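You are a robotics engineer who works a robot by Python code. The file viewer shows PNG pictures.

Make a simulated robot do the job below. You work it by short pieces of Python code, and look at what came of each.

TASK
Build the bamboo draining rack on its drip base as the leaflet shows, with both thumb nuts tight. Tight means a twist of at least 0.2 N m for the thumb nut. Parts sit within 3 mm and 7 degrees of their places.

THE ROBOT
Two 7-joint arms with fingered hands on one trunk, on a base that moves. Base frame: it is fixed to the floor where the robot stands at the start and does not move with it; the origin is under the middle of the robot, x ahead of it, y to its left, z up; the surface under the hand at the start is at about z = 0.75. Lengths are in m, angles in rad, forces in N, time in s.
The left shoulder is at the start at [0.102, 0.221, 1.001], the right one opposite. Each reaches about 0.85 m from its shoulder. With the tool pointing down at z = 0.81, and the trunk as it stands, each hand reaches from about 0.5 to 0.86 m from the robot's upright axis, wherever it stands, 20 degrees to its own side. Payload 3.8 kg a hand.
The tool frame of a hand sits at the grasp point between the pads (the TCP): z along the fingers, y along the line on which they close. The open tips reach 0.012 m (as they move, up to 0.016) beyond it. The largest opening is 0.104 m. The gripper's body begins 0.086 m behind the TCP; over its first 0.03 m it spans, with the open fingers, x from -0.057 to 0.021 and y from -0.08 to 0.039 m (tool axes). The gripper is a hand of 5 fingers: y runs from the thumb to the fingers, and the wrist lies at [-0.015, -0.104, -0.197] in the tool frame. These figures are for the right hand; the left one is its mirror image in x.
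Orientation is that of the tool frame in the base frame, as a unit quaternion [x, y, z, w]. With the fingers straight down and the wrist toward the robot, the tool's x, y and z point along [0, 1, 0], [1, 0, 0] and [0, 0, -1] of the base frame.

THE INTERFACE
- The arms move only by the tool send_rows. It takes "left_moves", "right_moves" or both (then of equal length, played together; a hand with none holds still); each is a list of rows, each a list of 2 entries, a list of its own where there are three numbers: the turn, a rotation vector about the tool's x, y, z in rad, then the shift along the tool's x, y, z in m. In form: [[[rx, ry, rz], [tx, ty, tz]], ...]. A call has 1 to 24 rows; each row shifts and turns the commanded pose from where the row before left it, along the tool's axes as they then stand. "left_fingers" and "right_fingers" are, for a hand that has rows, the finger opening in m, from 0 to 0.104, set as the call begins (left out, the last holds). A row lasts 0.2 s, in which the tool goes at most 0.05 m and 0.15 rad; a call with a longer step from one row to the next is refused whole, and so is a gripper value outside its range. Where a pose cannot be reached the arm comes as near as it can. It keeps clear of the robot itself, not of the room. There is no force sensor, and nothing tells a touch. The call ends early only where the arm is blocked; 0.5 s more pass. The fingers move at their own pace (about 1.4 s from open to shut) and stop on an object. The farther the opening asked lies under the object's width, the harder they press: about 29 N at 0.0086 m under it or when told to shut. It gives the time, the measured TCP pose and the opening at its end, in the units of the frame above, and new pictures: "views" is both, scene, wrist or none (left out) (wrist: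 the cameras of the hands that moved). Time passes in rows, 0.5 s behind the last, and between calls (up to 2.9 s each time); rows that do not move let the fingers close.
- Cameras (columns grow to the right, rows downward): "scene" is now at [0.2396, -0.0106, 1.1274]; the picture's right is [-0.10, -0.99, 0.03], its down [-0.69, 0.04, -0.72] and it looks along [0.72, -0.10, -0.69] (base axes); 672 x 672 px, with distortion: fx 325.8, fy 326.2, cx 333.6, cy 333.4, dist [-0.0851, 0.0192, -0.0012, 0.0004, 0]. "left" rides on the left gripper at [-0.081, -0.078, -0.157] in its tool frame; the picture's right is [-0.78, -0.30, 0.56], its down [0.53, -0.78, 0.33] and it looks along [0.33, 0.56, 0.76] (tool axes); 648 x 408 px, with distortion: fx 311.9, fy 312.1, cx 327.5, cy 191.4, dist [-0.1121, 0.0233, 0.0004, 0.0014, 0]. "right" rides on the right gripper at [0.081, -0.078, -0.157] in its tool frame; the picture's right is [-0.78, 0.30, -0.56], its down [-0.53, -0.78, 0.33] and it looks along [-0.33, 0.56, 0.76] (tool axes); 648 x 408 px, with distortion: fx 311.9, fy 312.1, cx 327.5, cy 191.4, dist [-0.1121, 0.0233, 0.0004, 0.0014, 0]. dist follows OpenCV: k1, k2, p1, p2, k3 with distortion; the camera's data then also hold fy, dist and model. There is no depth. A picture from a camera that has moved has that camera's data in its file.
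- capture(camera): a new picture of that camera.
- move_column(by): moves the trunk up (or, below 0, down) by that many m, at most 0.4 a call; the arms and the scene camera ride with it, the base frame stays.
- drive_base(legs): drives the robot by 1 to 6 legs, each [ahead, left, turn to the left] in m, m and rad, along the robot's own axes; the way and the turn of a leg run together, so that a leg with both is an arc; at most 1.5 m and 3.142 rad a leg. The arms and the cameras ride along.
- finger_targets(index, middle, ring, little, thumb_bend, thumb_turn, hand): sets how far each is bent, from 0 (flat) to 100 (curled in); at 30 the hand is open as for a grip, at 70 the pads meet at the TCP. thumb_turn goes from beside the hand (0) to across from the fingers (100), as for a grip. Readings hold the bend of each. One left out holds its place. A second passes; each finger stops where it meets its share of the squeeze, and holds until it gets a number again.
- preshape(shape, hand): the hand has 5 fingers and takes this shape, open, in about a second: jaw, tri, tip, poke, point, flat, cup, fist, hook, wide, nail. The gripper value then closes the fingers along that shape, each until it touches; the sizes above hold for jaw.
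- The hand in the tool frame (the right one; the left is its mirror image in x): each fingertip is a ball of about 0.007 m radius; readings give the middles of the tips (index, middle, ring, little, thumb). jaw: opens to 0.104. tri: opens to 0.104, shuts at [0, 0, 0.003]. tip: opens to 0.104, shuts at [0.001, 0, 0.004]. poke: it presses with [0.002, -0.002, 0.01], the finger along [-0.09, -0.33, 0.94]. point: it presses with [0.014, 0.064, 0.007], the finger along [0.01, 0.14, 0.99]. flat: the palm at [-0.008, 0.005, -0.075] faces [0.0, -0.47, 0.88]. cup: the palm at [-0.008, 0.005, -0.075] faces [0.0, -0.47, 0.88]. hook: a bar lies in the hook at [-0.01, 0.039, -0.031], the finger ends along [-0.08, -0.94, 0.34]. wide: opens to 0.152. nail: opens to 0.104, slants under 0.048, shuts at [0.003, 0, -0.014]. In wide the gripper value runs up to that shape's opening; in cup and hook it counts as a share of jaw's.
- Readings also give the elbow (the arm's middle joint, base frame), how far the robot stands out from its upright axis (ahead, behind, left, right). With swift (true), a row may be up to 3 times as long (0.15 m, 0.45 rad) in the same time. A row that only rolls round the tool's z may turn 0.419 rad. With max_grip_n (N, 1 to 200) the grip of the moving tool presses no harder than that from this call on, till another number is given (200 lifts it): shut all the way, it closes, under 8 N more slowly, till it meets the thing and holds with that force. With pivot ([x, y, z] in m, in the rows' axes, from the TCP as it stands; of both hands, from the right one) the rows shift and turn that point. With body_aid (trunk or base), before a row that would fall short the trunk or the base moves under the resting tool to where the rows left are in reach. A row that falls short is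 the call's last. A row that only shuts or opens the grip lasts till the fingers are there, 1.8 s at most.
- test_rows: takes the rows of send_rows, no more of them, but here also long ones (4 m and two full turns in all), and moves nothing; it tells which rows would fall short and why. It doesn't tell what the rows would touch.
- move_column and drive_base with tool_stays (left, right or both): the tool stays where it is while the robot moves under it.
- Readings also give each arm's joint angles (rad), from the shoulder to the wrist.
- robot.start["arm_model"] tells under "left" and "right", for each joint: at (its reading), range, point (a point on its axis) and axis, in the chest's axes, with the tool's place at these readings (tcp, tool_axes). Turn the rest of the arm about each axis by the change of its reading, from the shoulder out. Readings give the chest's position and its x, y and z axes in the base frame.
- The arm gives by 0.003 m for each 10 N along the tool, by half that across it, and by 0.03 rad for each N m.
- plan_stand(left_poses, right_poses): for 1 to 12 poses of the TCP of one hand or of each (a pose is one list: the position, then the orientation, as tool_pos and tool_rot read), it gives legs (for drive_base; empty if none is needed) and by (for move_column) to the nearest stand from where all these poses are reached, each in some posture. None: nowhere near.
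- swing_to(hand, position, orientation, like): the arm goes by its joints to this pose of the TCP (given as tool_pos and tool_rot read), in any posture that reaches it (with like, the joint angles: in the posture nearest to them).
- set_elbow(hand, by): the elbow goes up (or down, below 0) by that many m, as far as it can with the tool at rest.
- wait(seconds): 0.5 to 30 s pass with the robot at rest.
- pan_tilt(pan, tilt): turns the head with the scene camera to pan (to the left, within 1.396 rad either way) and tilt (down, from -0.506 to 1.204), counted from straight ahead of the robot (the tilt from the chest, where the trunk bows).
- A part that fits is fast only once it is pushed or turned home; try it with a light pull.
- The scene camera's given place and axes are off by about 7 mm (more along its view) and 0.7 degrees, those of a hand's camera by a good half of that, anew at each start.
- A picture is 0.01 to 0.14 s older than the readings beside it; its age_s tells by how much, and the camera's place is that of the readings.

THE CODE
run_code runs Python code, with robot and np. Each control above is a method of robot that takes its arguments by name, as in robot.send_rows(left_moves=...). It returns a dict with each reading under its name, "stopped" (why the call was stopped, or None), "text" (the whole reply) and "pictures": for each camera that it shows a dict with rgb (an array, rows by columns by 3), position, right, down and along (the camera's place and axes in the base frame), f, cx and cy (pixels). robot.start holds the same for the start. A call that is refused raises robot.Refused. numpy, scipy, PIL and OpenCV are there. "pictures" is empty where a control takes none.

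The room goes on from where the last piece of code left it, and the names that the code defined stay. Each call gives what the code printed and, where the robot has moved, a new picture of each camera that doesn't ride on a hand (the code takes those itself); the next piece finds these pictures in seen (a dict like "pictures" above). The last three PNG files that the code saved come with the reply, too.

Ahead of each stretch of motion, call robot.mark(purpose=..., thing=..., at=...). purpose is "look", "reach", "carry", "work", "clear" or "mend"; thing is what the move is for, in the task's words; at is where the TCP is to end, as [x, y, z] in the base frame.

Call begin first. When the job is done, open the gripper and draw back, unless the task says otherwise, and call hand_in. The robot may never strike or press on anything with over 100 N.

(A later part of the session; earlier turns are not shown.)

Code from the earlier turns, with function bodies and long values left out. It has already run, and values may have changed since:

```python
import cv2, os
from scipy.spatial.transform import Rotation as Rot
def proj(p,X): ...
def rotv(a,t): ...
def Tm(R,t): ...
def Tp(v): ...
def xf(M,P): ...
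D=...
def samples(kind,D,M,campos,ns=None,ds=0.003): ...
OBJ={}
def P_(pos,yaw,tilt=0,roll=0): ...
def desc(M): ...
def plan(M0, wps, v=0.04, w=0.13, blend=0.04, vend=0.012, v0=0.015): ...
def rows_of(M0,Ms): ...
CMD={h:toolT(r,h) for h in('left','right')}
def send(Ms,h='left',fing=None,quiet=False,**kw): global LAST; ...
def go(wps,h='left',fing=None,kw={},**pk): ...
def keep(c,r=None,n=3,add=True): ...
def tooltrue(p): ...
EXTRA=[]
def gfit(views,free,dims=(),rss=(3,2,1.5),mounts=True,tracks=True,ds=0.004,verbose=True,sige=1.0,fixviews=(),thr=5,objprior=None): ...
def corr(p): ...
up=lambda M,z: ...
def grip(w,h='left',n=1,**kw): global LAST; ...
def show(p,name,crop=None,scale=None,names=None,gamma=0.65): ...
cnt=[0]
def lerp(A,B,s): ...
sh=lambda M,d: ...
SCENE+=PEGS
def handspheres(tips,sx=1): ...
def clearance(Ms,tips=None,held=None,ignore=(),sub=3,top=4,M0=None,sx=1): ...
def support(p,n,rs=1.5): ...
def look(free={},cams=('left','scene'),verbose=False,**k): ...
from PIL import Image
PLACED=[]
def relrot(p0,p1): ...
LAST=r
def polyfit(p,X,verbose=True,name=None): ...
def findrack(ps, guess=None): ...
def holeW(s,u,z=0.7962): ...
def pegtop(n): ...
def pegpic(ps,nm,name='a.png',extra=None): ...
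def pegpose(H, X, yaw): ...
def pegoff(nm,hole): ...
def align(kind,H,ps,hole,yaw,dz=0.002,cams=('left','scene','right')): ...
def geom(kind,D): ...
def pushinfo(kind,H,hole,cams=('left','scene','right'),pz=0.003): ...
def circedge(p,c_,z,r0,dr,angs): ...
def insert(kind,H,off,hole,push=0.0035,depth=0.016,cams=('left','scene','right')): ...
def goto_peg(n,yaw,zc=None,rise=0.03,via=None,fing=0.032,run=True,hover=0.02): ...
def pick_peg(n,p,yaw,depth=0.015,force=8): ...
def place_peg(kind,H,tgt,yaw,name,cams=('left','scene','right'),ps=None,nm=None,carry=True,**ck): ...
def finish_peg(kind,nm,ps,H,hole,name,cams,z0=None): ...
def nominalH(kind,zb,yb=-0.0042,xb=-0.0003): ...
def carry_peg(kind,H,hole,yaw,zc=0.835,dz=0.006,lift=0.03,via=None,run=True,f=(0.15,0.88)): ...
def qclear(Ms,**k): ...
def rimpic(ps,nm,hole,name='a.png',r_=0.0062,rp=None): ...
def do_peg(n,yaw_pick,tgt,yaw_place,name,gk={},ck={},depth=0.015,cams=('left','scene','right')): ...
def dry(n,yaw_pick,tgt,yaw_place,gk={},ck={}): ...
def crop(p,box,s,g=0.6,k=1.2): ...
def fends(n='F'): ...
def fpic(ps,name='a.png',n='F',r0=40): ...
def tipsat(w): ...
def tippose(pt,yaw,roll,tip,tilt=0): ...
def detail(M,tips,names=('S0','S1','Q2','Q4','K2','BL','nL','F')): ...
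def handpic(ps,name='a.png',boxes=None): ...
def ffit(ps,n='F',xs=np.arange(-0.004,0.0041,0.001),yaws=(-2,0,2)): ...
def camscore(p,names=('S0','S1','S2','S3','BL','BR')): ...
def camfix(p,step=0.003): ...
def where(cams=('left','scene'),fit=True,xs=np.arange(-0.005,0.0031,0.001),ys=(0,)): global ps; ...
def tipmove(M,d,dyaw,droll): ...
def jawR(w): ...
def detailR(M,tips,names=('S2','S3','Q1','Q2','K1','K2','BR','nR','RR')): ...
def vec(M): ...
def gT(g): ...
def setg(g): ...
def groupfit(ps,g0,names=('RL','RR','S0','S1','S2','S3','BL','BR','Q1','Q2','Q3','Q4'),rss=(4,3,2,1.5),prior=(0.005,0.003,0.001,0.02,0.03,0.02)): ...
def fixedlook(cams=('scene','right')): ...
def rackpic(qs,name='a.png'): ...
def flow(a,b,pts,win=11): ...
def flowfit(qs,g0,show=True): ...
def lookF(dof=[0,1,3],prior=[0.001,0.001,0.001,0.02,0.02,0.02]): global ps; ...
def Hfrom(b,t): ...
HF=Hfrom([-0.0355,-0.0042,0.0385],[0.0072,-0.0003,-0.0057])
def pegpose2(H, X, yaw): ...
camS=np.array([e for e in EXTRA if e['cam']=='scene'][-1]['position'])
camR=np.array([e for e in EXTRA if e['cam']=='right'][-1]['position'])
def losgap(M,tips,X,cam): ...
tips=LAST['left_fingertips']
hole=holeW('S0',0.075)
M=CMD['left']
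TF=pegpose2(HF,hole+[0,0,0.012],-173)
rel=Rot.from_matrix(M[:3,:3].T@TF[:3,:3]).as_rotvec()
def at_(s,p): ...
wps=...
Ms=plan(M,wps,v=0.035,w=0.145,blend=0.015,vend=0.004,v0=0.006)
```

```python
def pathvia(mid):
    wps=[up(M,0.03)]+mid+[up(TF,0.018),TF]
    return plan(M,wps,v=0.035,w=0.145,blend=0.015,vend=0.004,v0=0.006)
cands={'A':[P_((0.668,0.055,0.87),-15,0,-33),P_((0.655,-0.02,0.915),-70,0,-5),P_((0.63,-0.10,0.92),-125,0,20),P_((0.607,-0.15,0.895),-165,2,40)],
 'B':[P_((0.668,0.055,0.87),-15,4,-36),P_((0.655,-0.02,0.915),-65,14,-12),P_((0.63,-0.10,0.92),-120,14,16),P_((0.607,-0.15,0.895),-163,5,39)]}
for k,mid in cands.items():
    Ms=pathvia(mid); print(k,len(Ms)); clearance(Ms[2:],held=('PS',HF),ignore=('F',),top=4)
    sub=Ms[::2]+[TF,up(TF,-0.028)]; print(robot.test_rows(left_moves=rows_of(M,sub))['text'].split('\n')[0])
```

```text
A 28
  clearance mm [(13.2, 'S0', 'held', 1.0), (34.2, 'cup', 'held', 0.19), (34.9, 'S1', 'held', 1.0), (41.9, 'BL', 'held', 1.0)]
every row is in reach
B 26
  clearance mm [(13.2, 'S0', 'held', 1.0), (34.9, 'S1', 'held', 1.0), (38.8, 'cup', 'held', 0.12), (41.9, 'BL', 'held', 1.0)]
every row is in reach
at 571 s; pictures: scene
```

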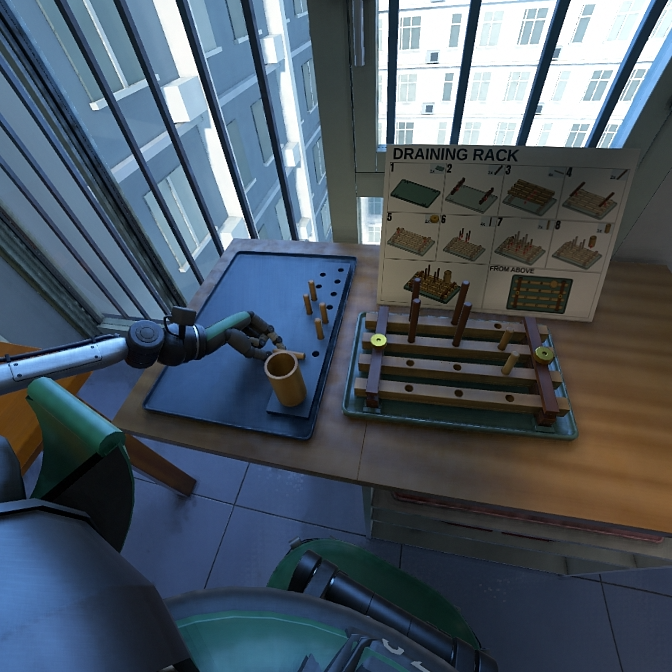

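```python
M=CMD['left']; robot.mark(purpose='carry',thing='short peg',at=[float(v) for v in up(TF,-0.028)[:3,3]])
go(up(M,0.02),v=0.008,vend=0.008,v0=0.004,kw=dict(quiet=True)); SCENE.remove('F')
w=LAST['left_fingertips']; print(w[0],w[4]); pa=keep('left',add=False)
assert 0.018<w[0][1]-w[4][1]<0.0245
M=CMD['left']; Ms=plan(M,[up(M,0.025)]+cands['A']+[up(TF,0.018),TF],v=0.04,w=0.148,blend=0.015,vend=0.004,v0=0.01); print(len(Ms))
if len(Ms)>24: send(Ms[:len(Ms)-24],quiet=True); Ms=Ms[len(Ms)-24:]
send(Ms); w=LAST['left_fingertips']; print(w[0],w[4])
ps=[keep(c,add=False,n=6) for c in('left','scene')]; EXTRA.extend(ps)
for p in ps: p['objs']=list(SCENE)
gfit(ps,{},mounts=False,tracks=False,ds=0.002,thr=3,verbose=False,rss=(5,4,3,2,1.5)); print([camscore(p) for p in ps],desc(tooltrue(ps[0])))
uv=proj(ps[1],np.array([hole]))[0].astype(int)
Image.fromarray(np.hstack([crop(pa,(300,190,460,310),5),crop(ps[0],(300,190,460,310),5)])).save('a.png'); Image.fromarray(crop(ps[1],(uv[0]-40,uv[1]-60,uv[0]+40,uv[1]+20),10)).save('b.png'); show(ps[0],'c.png',scale=2)
```

```text
["left joints allow a turn about the tool's z of: [0.0, 0.0]"]
[-0.0008, 0.0097, 0.0037] [0.0004, -0.0132, 0.0026]
27
["left joints allow a turn about the tool's z of: [0.0, 0.0]"]
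["left joints allow a turn about the tool's z of: [1.396, -2.443]"]
t 578.4 stopped None | p [ 0.6028 -0.1603  0.8607] yaw -173.10 pitch -3.93 roll 43.98 | dev mm [ 1.1  0.5 -0. ] rot mrad [-0.2  5.2 -1.7] | w 0.0067 elbow [0.5301, 0.2528, 1.0757] q [1.468, 1.042, -1.576, 1.829, 2.414, -1.155, -2.505]
[-0.0008, 0.0097, 0.0037] [0.0, -0.0127, 0.0034]
[0.8686743711760706, 0.9490320796460177] p [ 0.6012 -0.1603  0.8595] yaw -173.26 pitch -4.06 roll 44.10
at 578 s; pictures: scene, a.png, b.png, c.png
```

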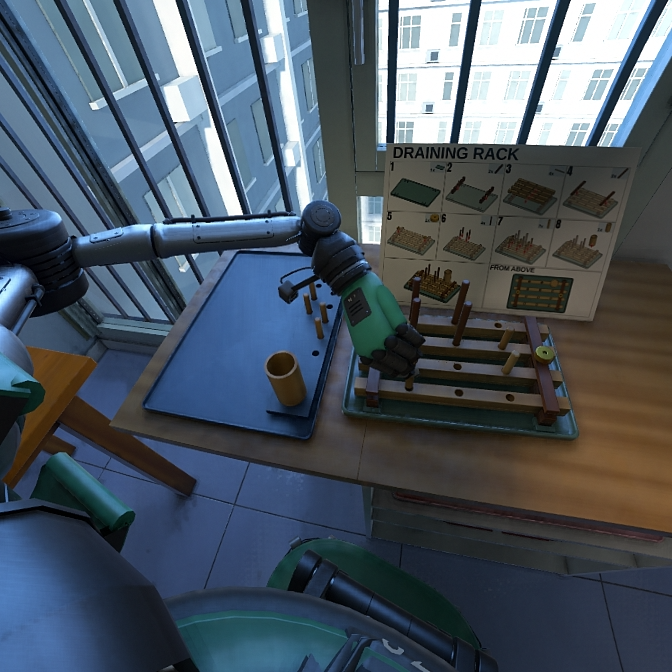

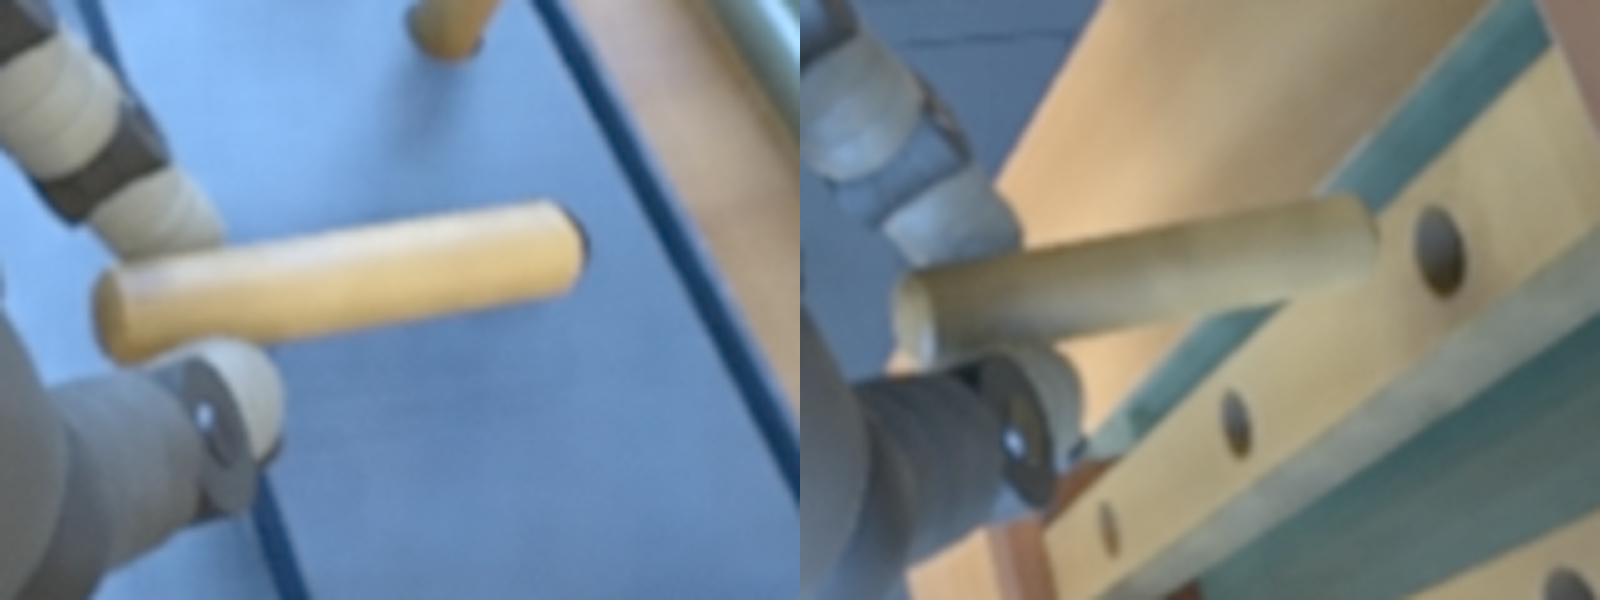

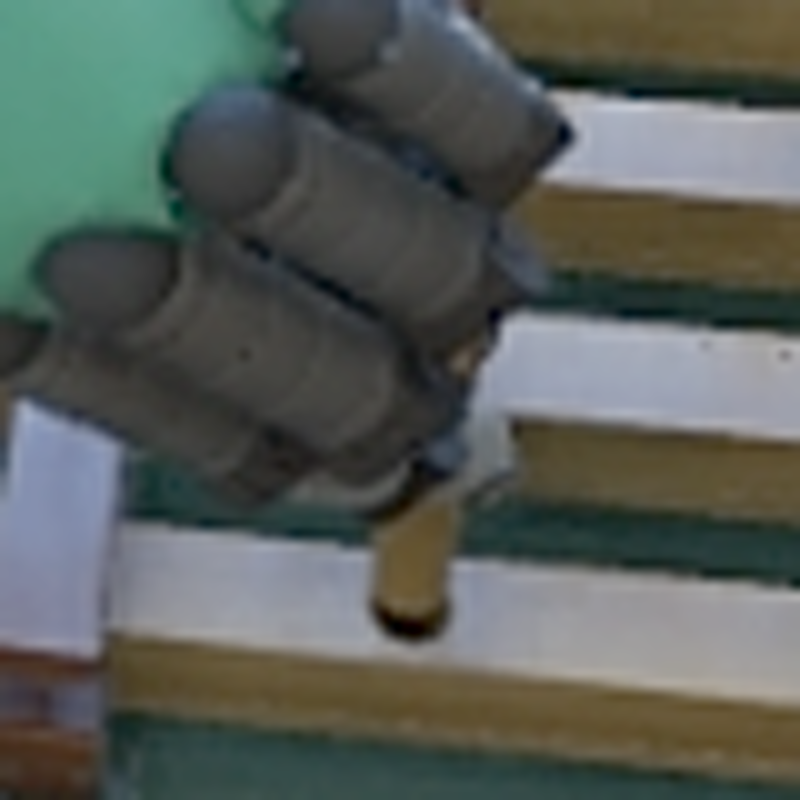

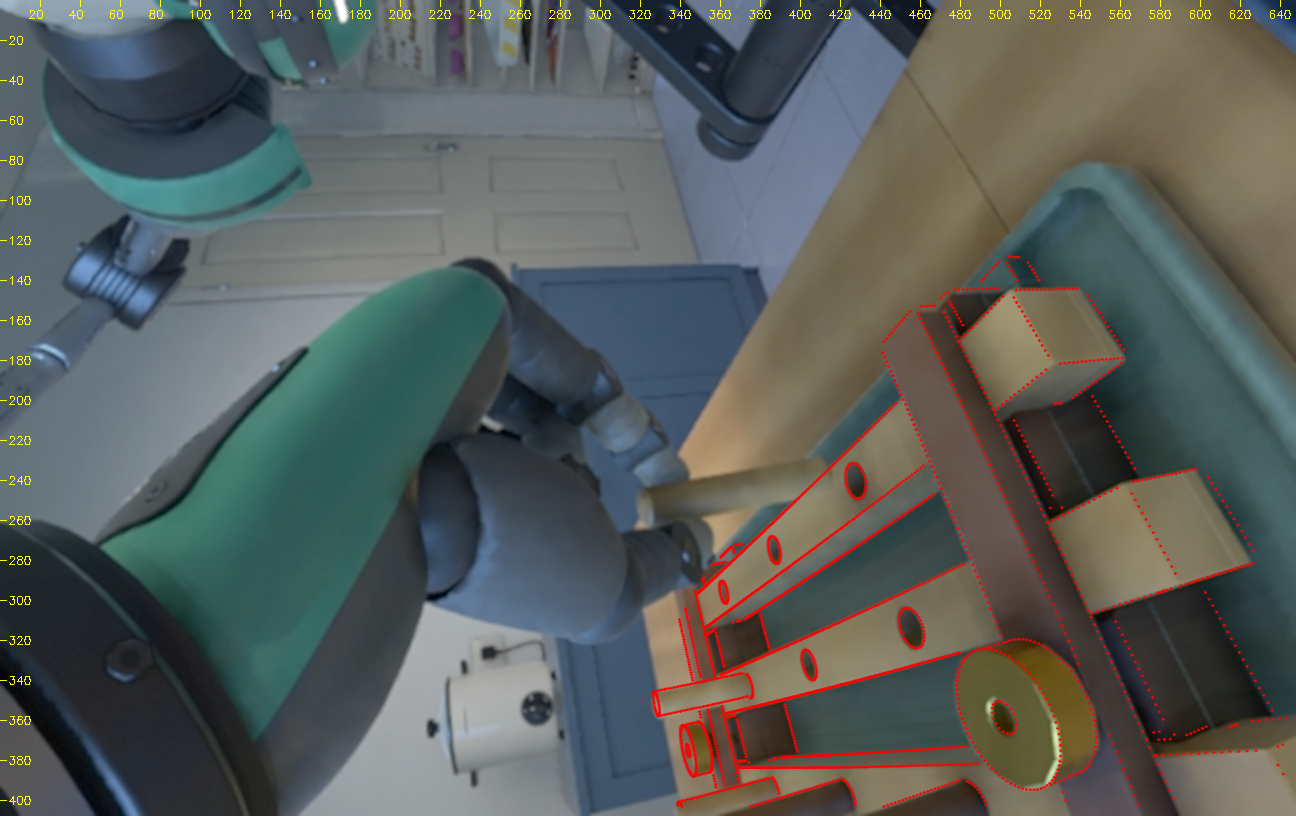

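```python
def pfit(ps,H,prior=(0.002,0.002,0.002,0.03,0.05,0.05),grid=None,nobot=0,fixz=False):
    cnt[0]+=1; nm='h%d'%cnt[0]; D['nobot']=nobot
    W=tooltrue(ps[0])@H; z=W[:3,2]; OBJ[nm]=['PS',np.array([*W[:3,3],0,np.arctan2(z[0],z[2]),-np.arcsin(z[1])])]
    for p in ps: p['objs']=SCENE+[nm]
    gfit(ps,{nm:[0,1,4,5] if fixz else [0,1,2,4,5]},mounts=False,tracks=False,ds=0.0015,thr=3,verbose=False,rss=(3,2,1.5) if grid is None else grid,objprior=list(prior))
    Mt=tooltrue(ps[0]); H=np.linalg.inv(Mt)@Tp(OBJ[nm][1])
    print('  tool',desc(Mt),'| in hand low',np.round(H[:3,3]*1000,1),'top',np.round(xf(H,np.array([0,0,D['PS']]))*1000,1),'| tilt',np.round(np.degrees(OBJ[nm][1][4:]),2),[support(p,nm) for p in ps]); return nm,H
def checkpic(ps,nm,hole,name='a.png'):
    rows=[[],[]]; th=np.linspace(0,2*np.pi,30)[:-1]; W=Tp(OBJ[nm][1]); L=D['PS'] if OBJ[nm][0]=='PS' else 0.05
    for p in ps:
        uv=proj(p,np.array([hole,W[:3,3],xf(W,np.array([0,0,L if p['cam']!='left' else L*0.9]))])); c_=(uv.min(0)+uv.max(0))/2; r=int(max(np.abs(uv-c_).max()+(14 if p['cam']=='left' else 7),20)); x0,y0=int(c_[0]-r),int(c_[1]-r)
        if x0<0 or y0<0 or x0+2*r>p['rgb'].shape[1] or y0+2*r>p['rgb'].shape[0]: continue
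        S=760; s=S/(2*r); c=p['rgb'][y0:y0+2*r,x0:x0+2*r].astype(float); lo,hi=np.percentile(c,0.5),np.percentile(c,99.5); raw=cv2.resize((255*((c-lo)/(hi-lo)).clip(0,1)**0.8).astype(np.uint8),(S,S),interpolation=cv2.INTER_CUBIC); im=raw.copy()
        P,Tn,ns=samples(OBJ[nm][0],D,W,p['position'],ds=0.002)
        for Q,col in[(hole+np.c_[0.006*np.cos(th),0.006*np.sin(th),0*th],(255,0,0)),(P,(0,255,0))]:
            for u in proj(p,Q): cv2.circle(im,(int((u[0]-x0+0.5)*s),int((u[1]-y0+0.5)*s)),2,col,-1)
        o=proj(p,np.array([hole,hole+[0.004,0,0],hole+[0,0.004,0]])); o=((o-[x0,y0]+0.5)*s).astype(int)
        cv2.arrowedLine(im,(90,90),tuple(int(v) for v in o[1]-o[0]+90),(255,0,0),2); cv2.arrowedLine(im,(90,90),tuple(int(v) for v in o[2]-o[0]+90),(0,0,255),2)
        rows[0].append(im); rows[1].append(raw)
    Image.fromarray(np.vstack([np.hstack(r) for r in rows])).save(name)
def rlook(cams=('left','scene')):
    ps=[keep(c,add=False,n=6) for c in cams]; EXTRA.extend(ps)
    for p in ps: p['objs']=list(SCENE)
    gfit(ps,{},mounts=False,tracks=False,ds=0.002,thr=3,verbose=False,rss=(5,4,3,2,1.5))
    if camscore(ps[0])<0.65: camfix(ps[0])
    print('  scores',[round(camscore(p),2) for p in ps],LAST['left_fingertips'][0],LAST['left_fingertips'][4]); return ps
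nm,H=pfit(ps,HF); off=pegoff(nm,hole); checkpic(ps,nm,hole)
```

```text
tool p [ 0.6012 -0.1603  0.8595] yaw -173.26 pitch -4.08 roll 44.10 | in hand low [-36.6  -2.6  37.9] top [ 4.9 -1.3 -7.5] | tilt [ 2.73 -2.02] [(0.66, 86), (0.92, 24)]
   lower end - hole mm [-2.7   1.34 10.6 ]
at 578 s; pictures: a.png
```

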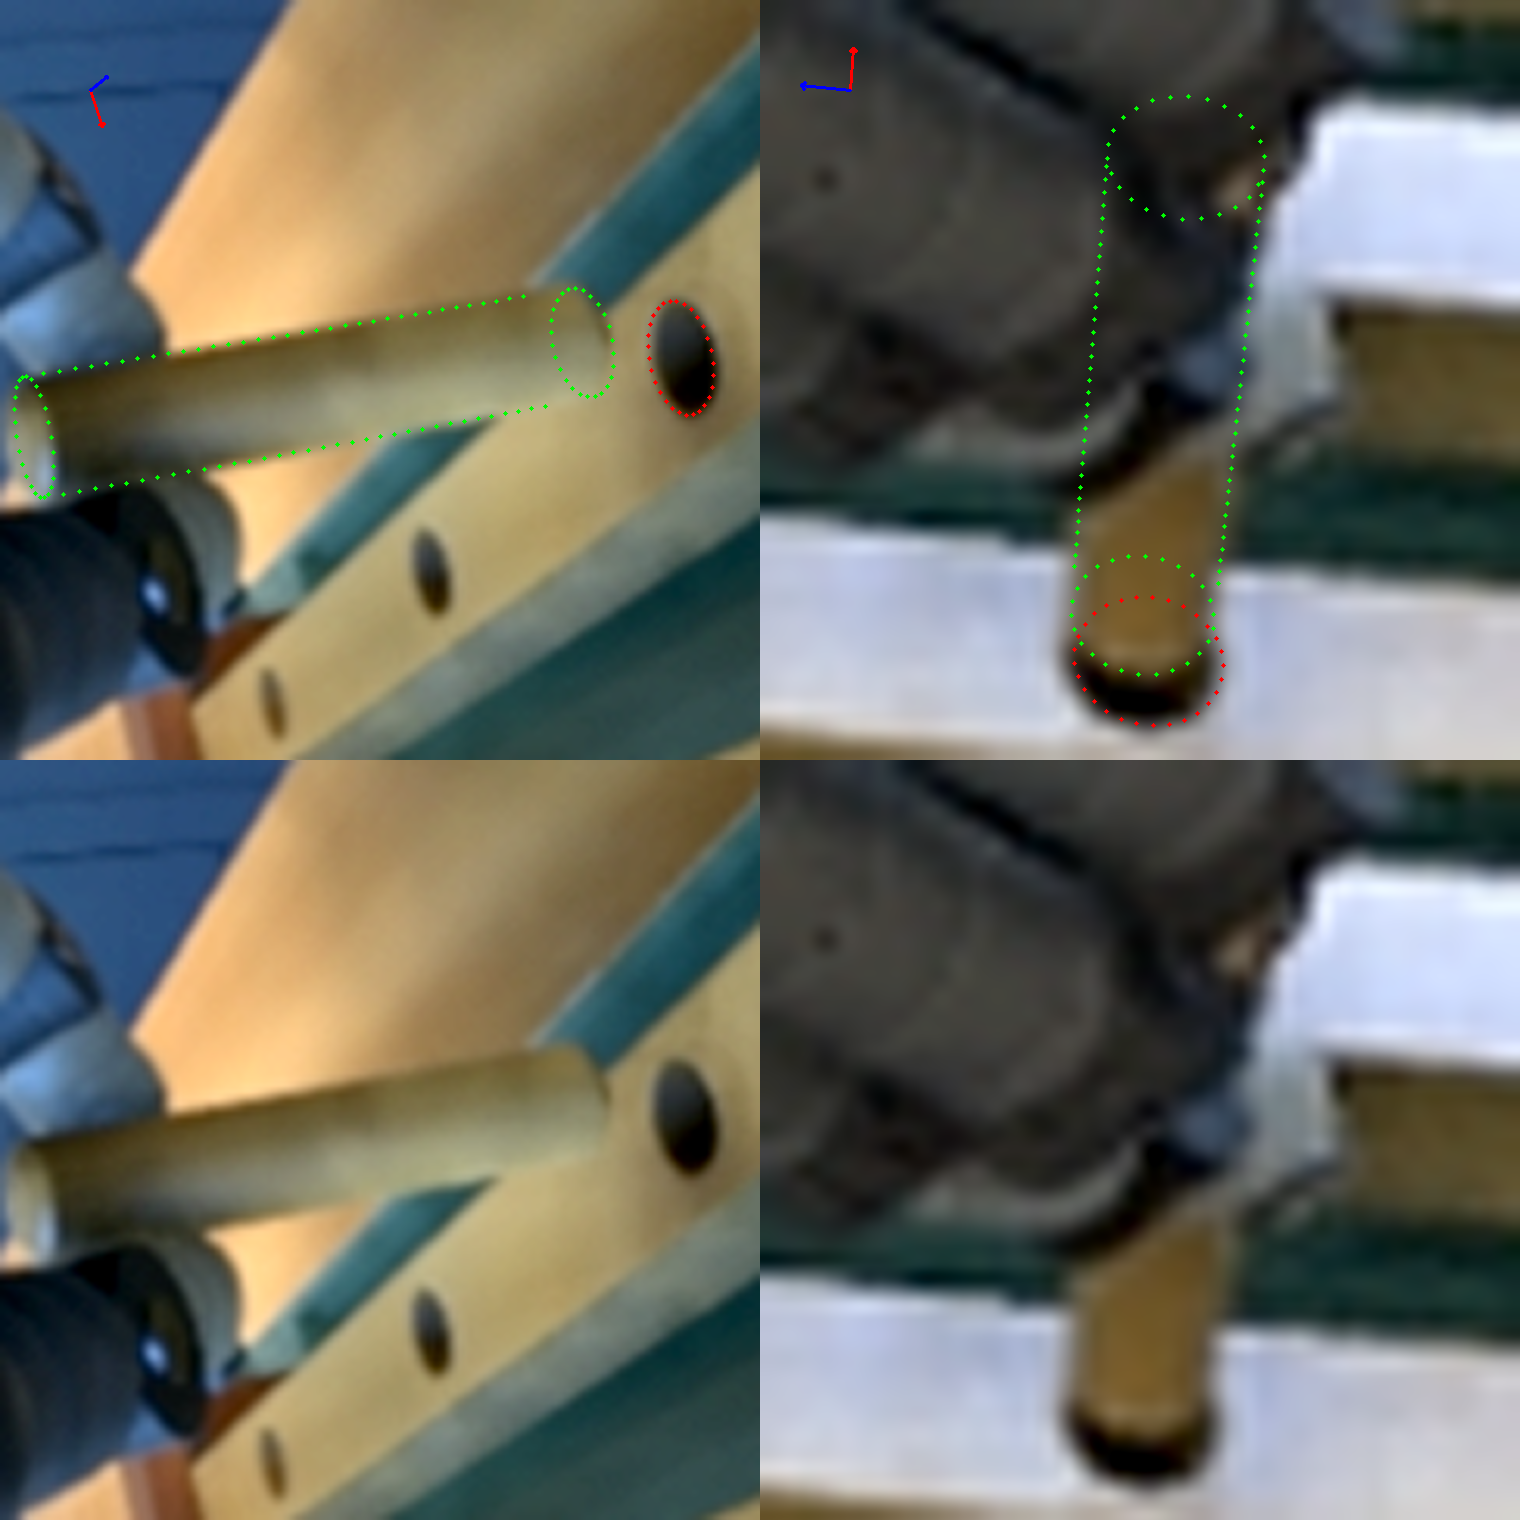

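```python
print(hole, nm, OBJ[nm], H)
print(desc(CMD['left']))
print(SCENE, PLACED)
```

```text
<lambda> (M, d)
<lambda> (M, z)
[ 0.6027 -0.1619  0.7962] h90 ['PS', array([ 0.6   , -0.1606,  0.8068,  0.    ,  0.0477, -0.0353])] [[ 0.1002 -0.7316  0.6743 -0.0366]
 [-0.9928 -0.1178  0.0198 -0.0026]
 [ 0.065  -0.6715 -0.7382  0.0379]
 [ 0.      0.      0.      1.    ]]
p [ 0.6017 -0.1608  0.8607] yaw -173.00 pitch -3.63 roll 44.01
['cup', 'base', 'block', 'RR', 'RL', 'p2', 'p3', 'p4', 'p5', 'S0', 'S1', 'S2', 'S3', 'uR_', 'uL_', 'BR', 'BL', 'nL', 'nR', 'Q1', 'Q2', 'Q3', 'Q4', 'K1', 'K2'] ['Q1', 'Q2', 'Q3', 'Q4', 'K1', 'K2']
at 578 s; pictures: none, as the robot has not moved
```

```python
Mt=tooltrue(ps[0]); W=Tp(OBJ[nm][1]); a=W[:3,2]; ax=np.cross(a,[0,0,1.]); s=np.linalg.norm(ax); dR=rotv(ax/s,np.arcsin(s)*0.8)
X=hole+[0,0,0.002]
Mw=Tm(dR@Mt[:3,:3], X-dR@Mt[:3,:3]@H[:3,3])
C=corr(ps[0])(Mw); print(desc(C))
Ms=plan(CMD['left'],[C],v=0.005,vend=0.002,v0=0.003)
print(len(Ms),robot.test_rows(left_moves=rows_of(CMD['left'],Ms))['text'].split('\n')[0])
clearance(Ms+[up(C,-0.018)],top=4)
robot.mark(purpose='carry',thing='short peg',at=[float(v) for v in up(C,-0.017)[:3,3]])
send(Ms,quiet=True)
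ps=rlook(); nm,H=pfit(ps,H); off=pegoff(nm,hole); checkpic(ps,nm,hole)
```

```text
p [ 0.6024 -0.1636  0.8521] yaw -172.94 pitch -1.27 roll 42.66
2 every row is in reach
  clearance mm [(28.0, 'S0', 'f0', 1.0), (36.3, 'S1', 'th', 1.0), (41.6, 'nL', 'th', 1.0), (43.4, 'BL', 'th', 1.0)]
["left joints allow a turn about the tool's z of: [1.571, -2.443]"]
  scores [0.86, 0.95] [-0.0008, 0.0097, 0.0037] [0.0, -0.0127, 0.0034]
  tool p [ 0.6014 -0.164   0.8517] yaw -173.26 pitch -1.80 roll 43.05 | in hand low [-36.4  -2.3  37.3] top [ 4.5 -2.1 -8.6] | tilt [ 1.4  -1.54] [(0.78, 90), (0.93, 15)]
   lower end - hole mm [-0.74 -0.9   3.28]
at 579 s; pictures: scene, a.png
```

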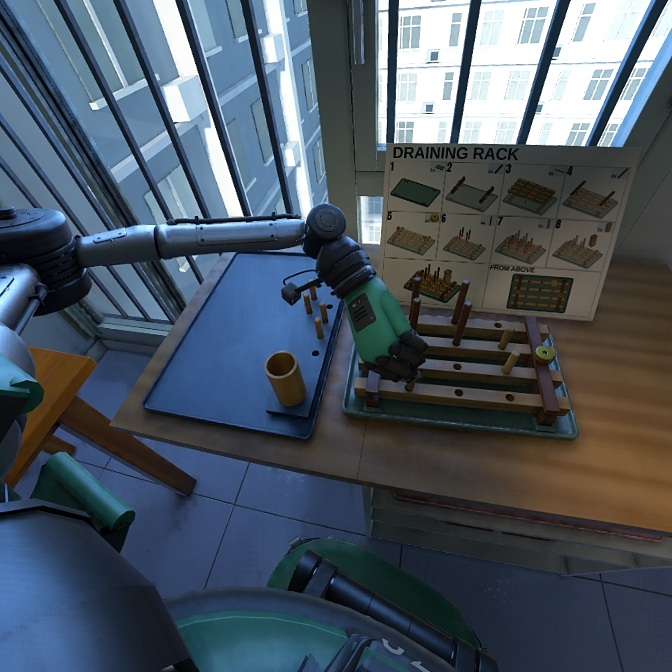

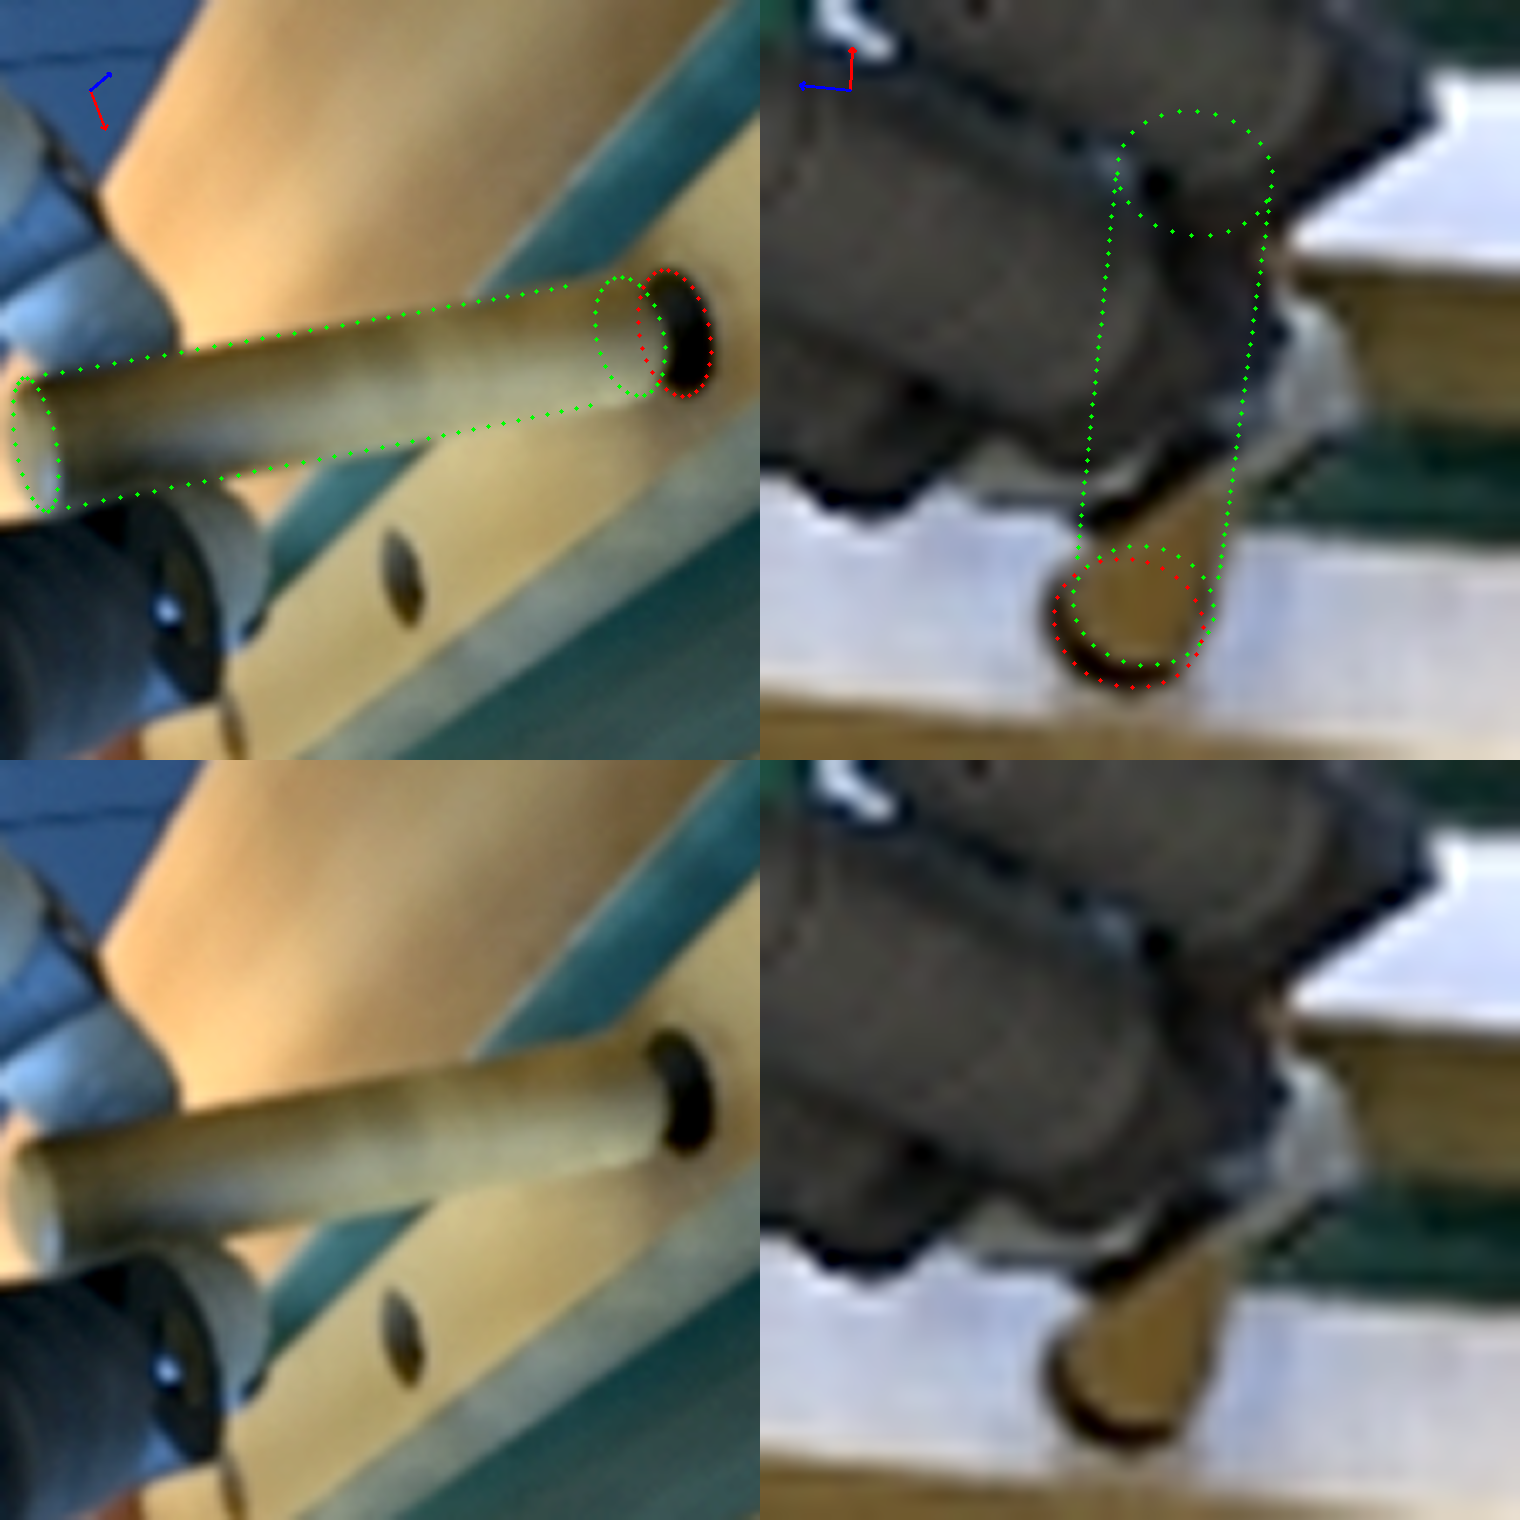

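```python
C1=sh(CMD['left'],[0.0008,0.0014,-0.002]); C2=up(C1,-0.0055)
send([C1,lerp(C1,C2,0.5),C2],quiet=True)
ps=rlook(); nm,H=pfit(ps,H,nobot=1,fixz=True); off=pegoff(nm,hole); checkpic(ps,nm,hole)
```

```text
["left joints allow a turn about the tool's z of: [1.571, -2.443]"]
  scores [0.85, 0.95] [-0.0008, 0.0097, 0.0037] [0.0, -0.0127, 0.0034]
  tool p [ 0.603  -0.1622  0.8445] yaw -173.22 pitch -1.80 roll 43.03 | in hand low [-35.9  -1.9  37.8] top [ 4.4 -2.  -8.6] | tilt [ 1.67 -2.29] [(0.76, 75), (1.0, 5)]
   lower end - hole mm [ 0.61  0.35 -3.9 ]
at 580 s; pictures: scene, a.png
```

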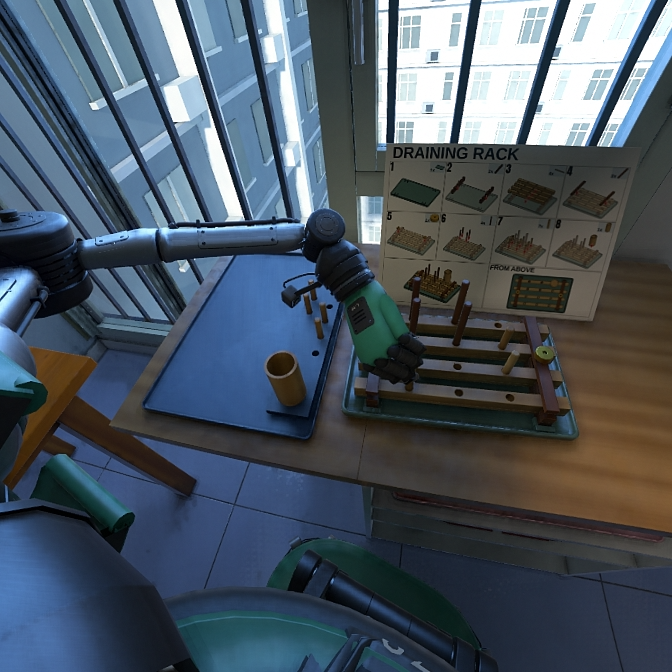

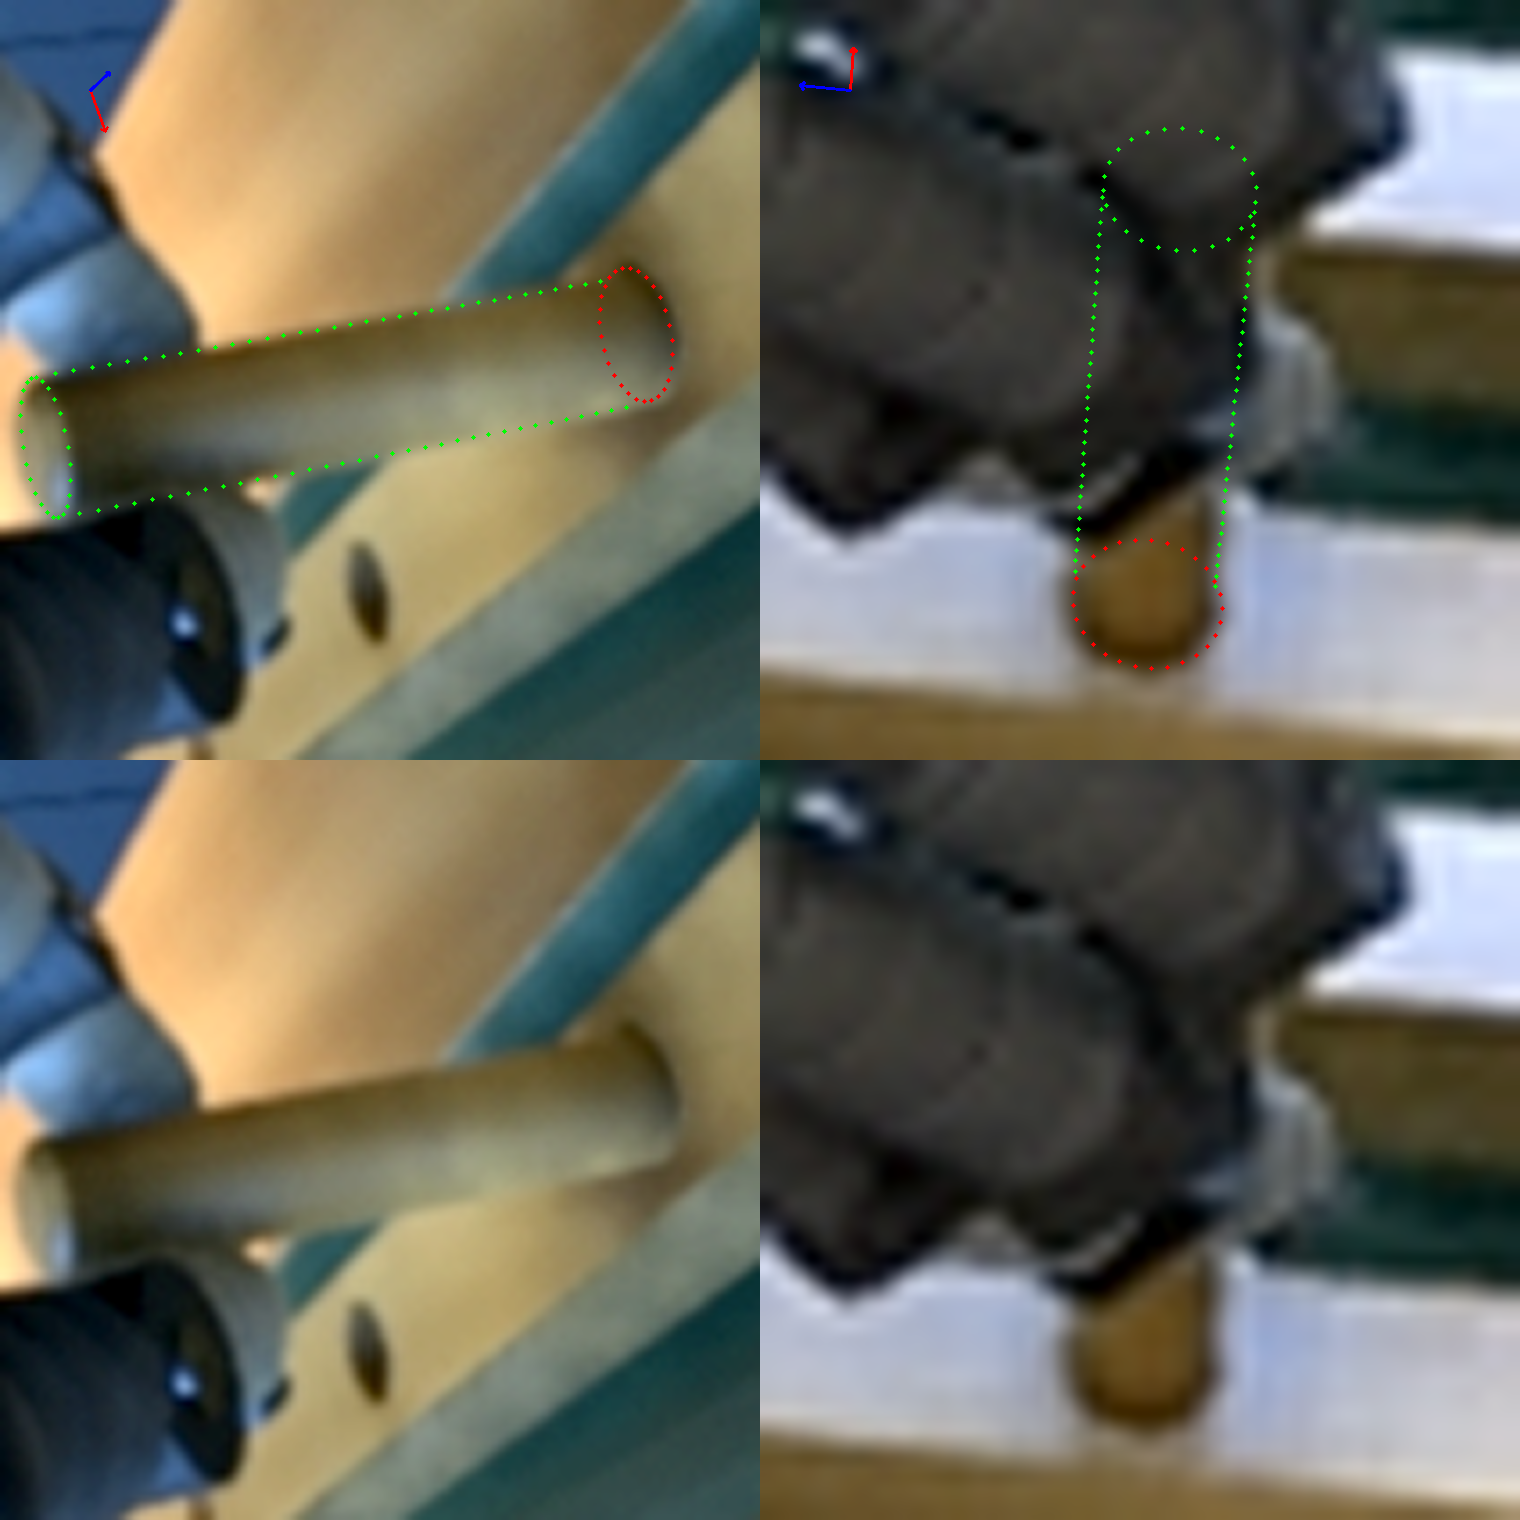

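```python
C3=sh(CMD['left'],[-0.0015,-0.0016,-0.0117])
go(C3,v=0.004,vend=0.002,v0=0.003,kw=dict(quiet=True))
ps=rlook(); nm,H=pfit(ps,H,nobot=1); off=pegoff(nm,hole); print(pegtop(nm)); checkpic(ps,nm,hole)
```

```text
["left joints allow a turn about the tool's z of: [2.618, -2.618]"]
  scores [0.81, 0.95] [-0.0031, 0.0088, 0.0037] [-0.0002, -0.0101, 0.0013]
  tool p [ 0.6015 -0.1646  0.8326] yaw -173.24 pitch -1.77 roll 43.01 | in hand low [-35.2  -1.6  36.4] top [  4.8   0.3 -10.3] | tilt [-0.32 -2.35] [(0.6, 52), (0, 0)]
   lower end - hole mm [ -1.38  -1.13 -14.29]
[ 0.6011 -0.1611  0.8434]
at 581 s; pictures: scene, a.png
```

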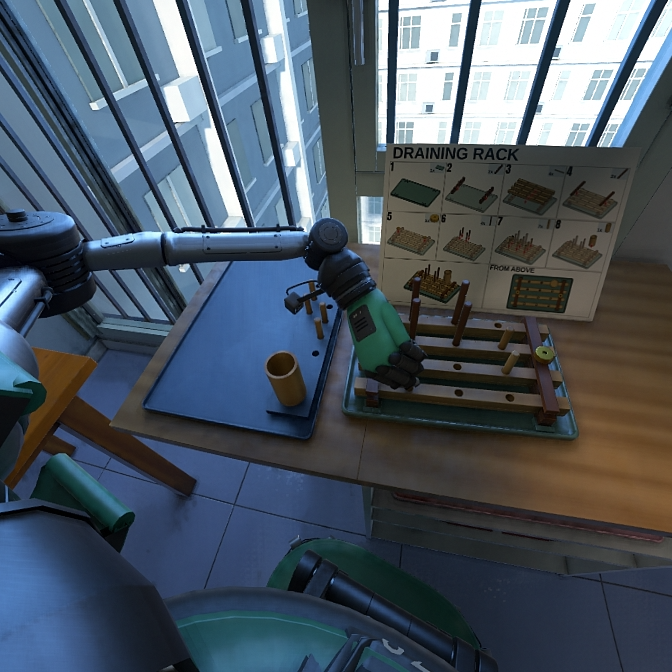

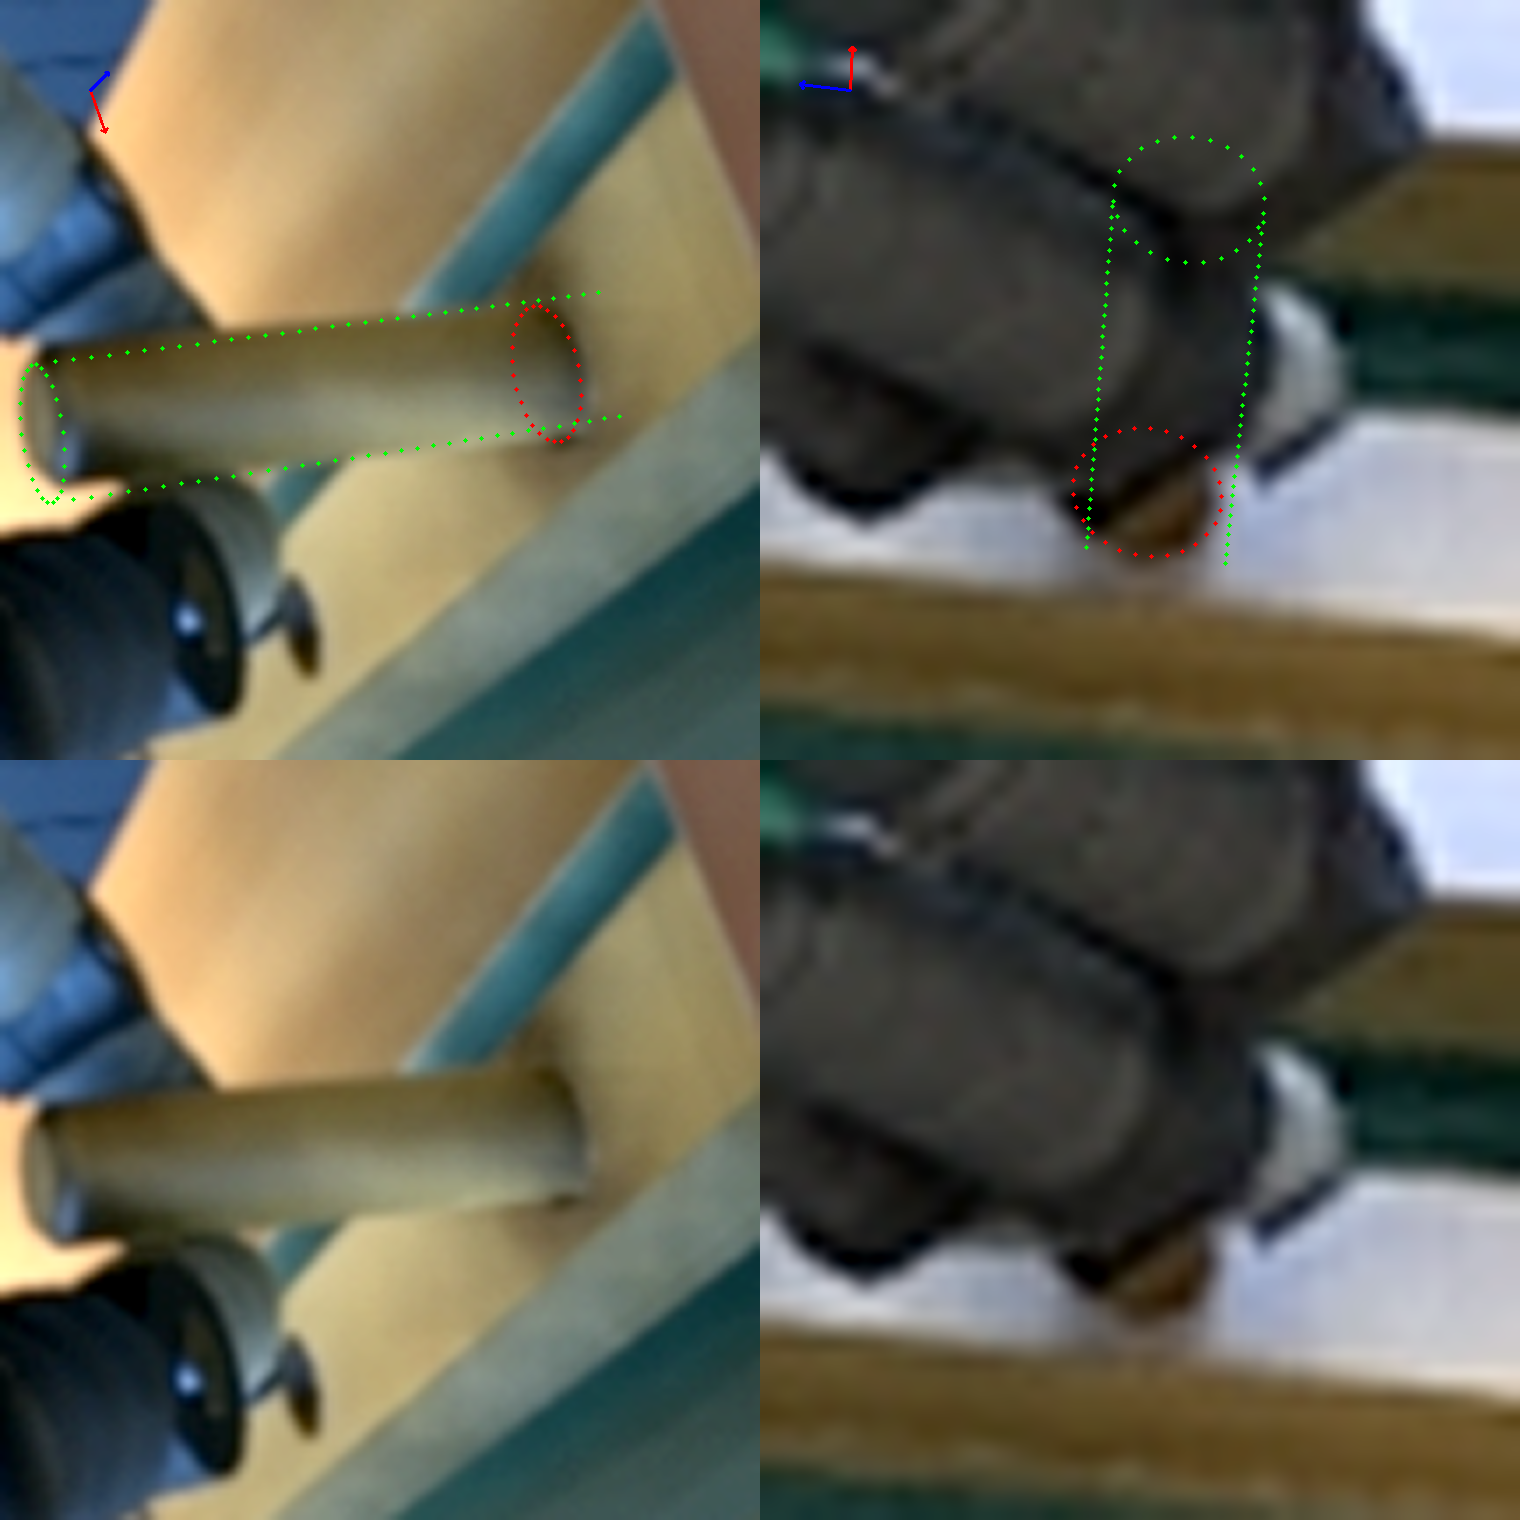

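```python
robot.mark(purpose='clear',thing='short peg',at=[float(v) for v in CMD['left'][:3,3]])
grip(0.032,n=1)
OBJ['K3']=['PS',np.array([hole[0],hole[1],0.7804,0,0,0.])]; SCENE.append('K3'); PLACED.append('K3')
D['nobot']=1
ps=look({'K3':[0,1,2,4,5]},objprior=[0.001,0.001,0.003,0.02,0.05,0.05]); print('   top',np.round(pegtop('K3'),4)); checkpic(ps,'K3',hole)
```

```text
t 583.1 stopped None | p [ 0.6029 -0.1634  0.8317] yaw -173.08 pitch -1.68 roll 42.96 | dev mm [ 1.2  0.4 -1.2] rot mrad [-6.   6.5 -2.4] | w 0.0335 elbow [0.5334, 0.2452, 1.0703] q [1.461, 1.012, -1.627, 1.813, 2.365, -1.101, -2.529]
[[0.001, 0.0226, 0.0037], [0.0086, -0.0037, -0.05], [0.0252, -0.0069, -0.0552], [0.0352, -0.0074, -0.0633], [-0.0002, -0.0236, 0.003]]
  tool true p [ 0.6016 -0.1645  0.8321] yaw -173.18 pitch -1.75 roll 42.99
   K3 [ 0.603  -0.1616  0.7801] [ 0.    1.03 -2.67] support [(0.76, 82), (0, 0)]
   top [ 0.6041 -0.1587  0.8415]
at 583 s; pictures: scene, a.png
```

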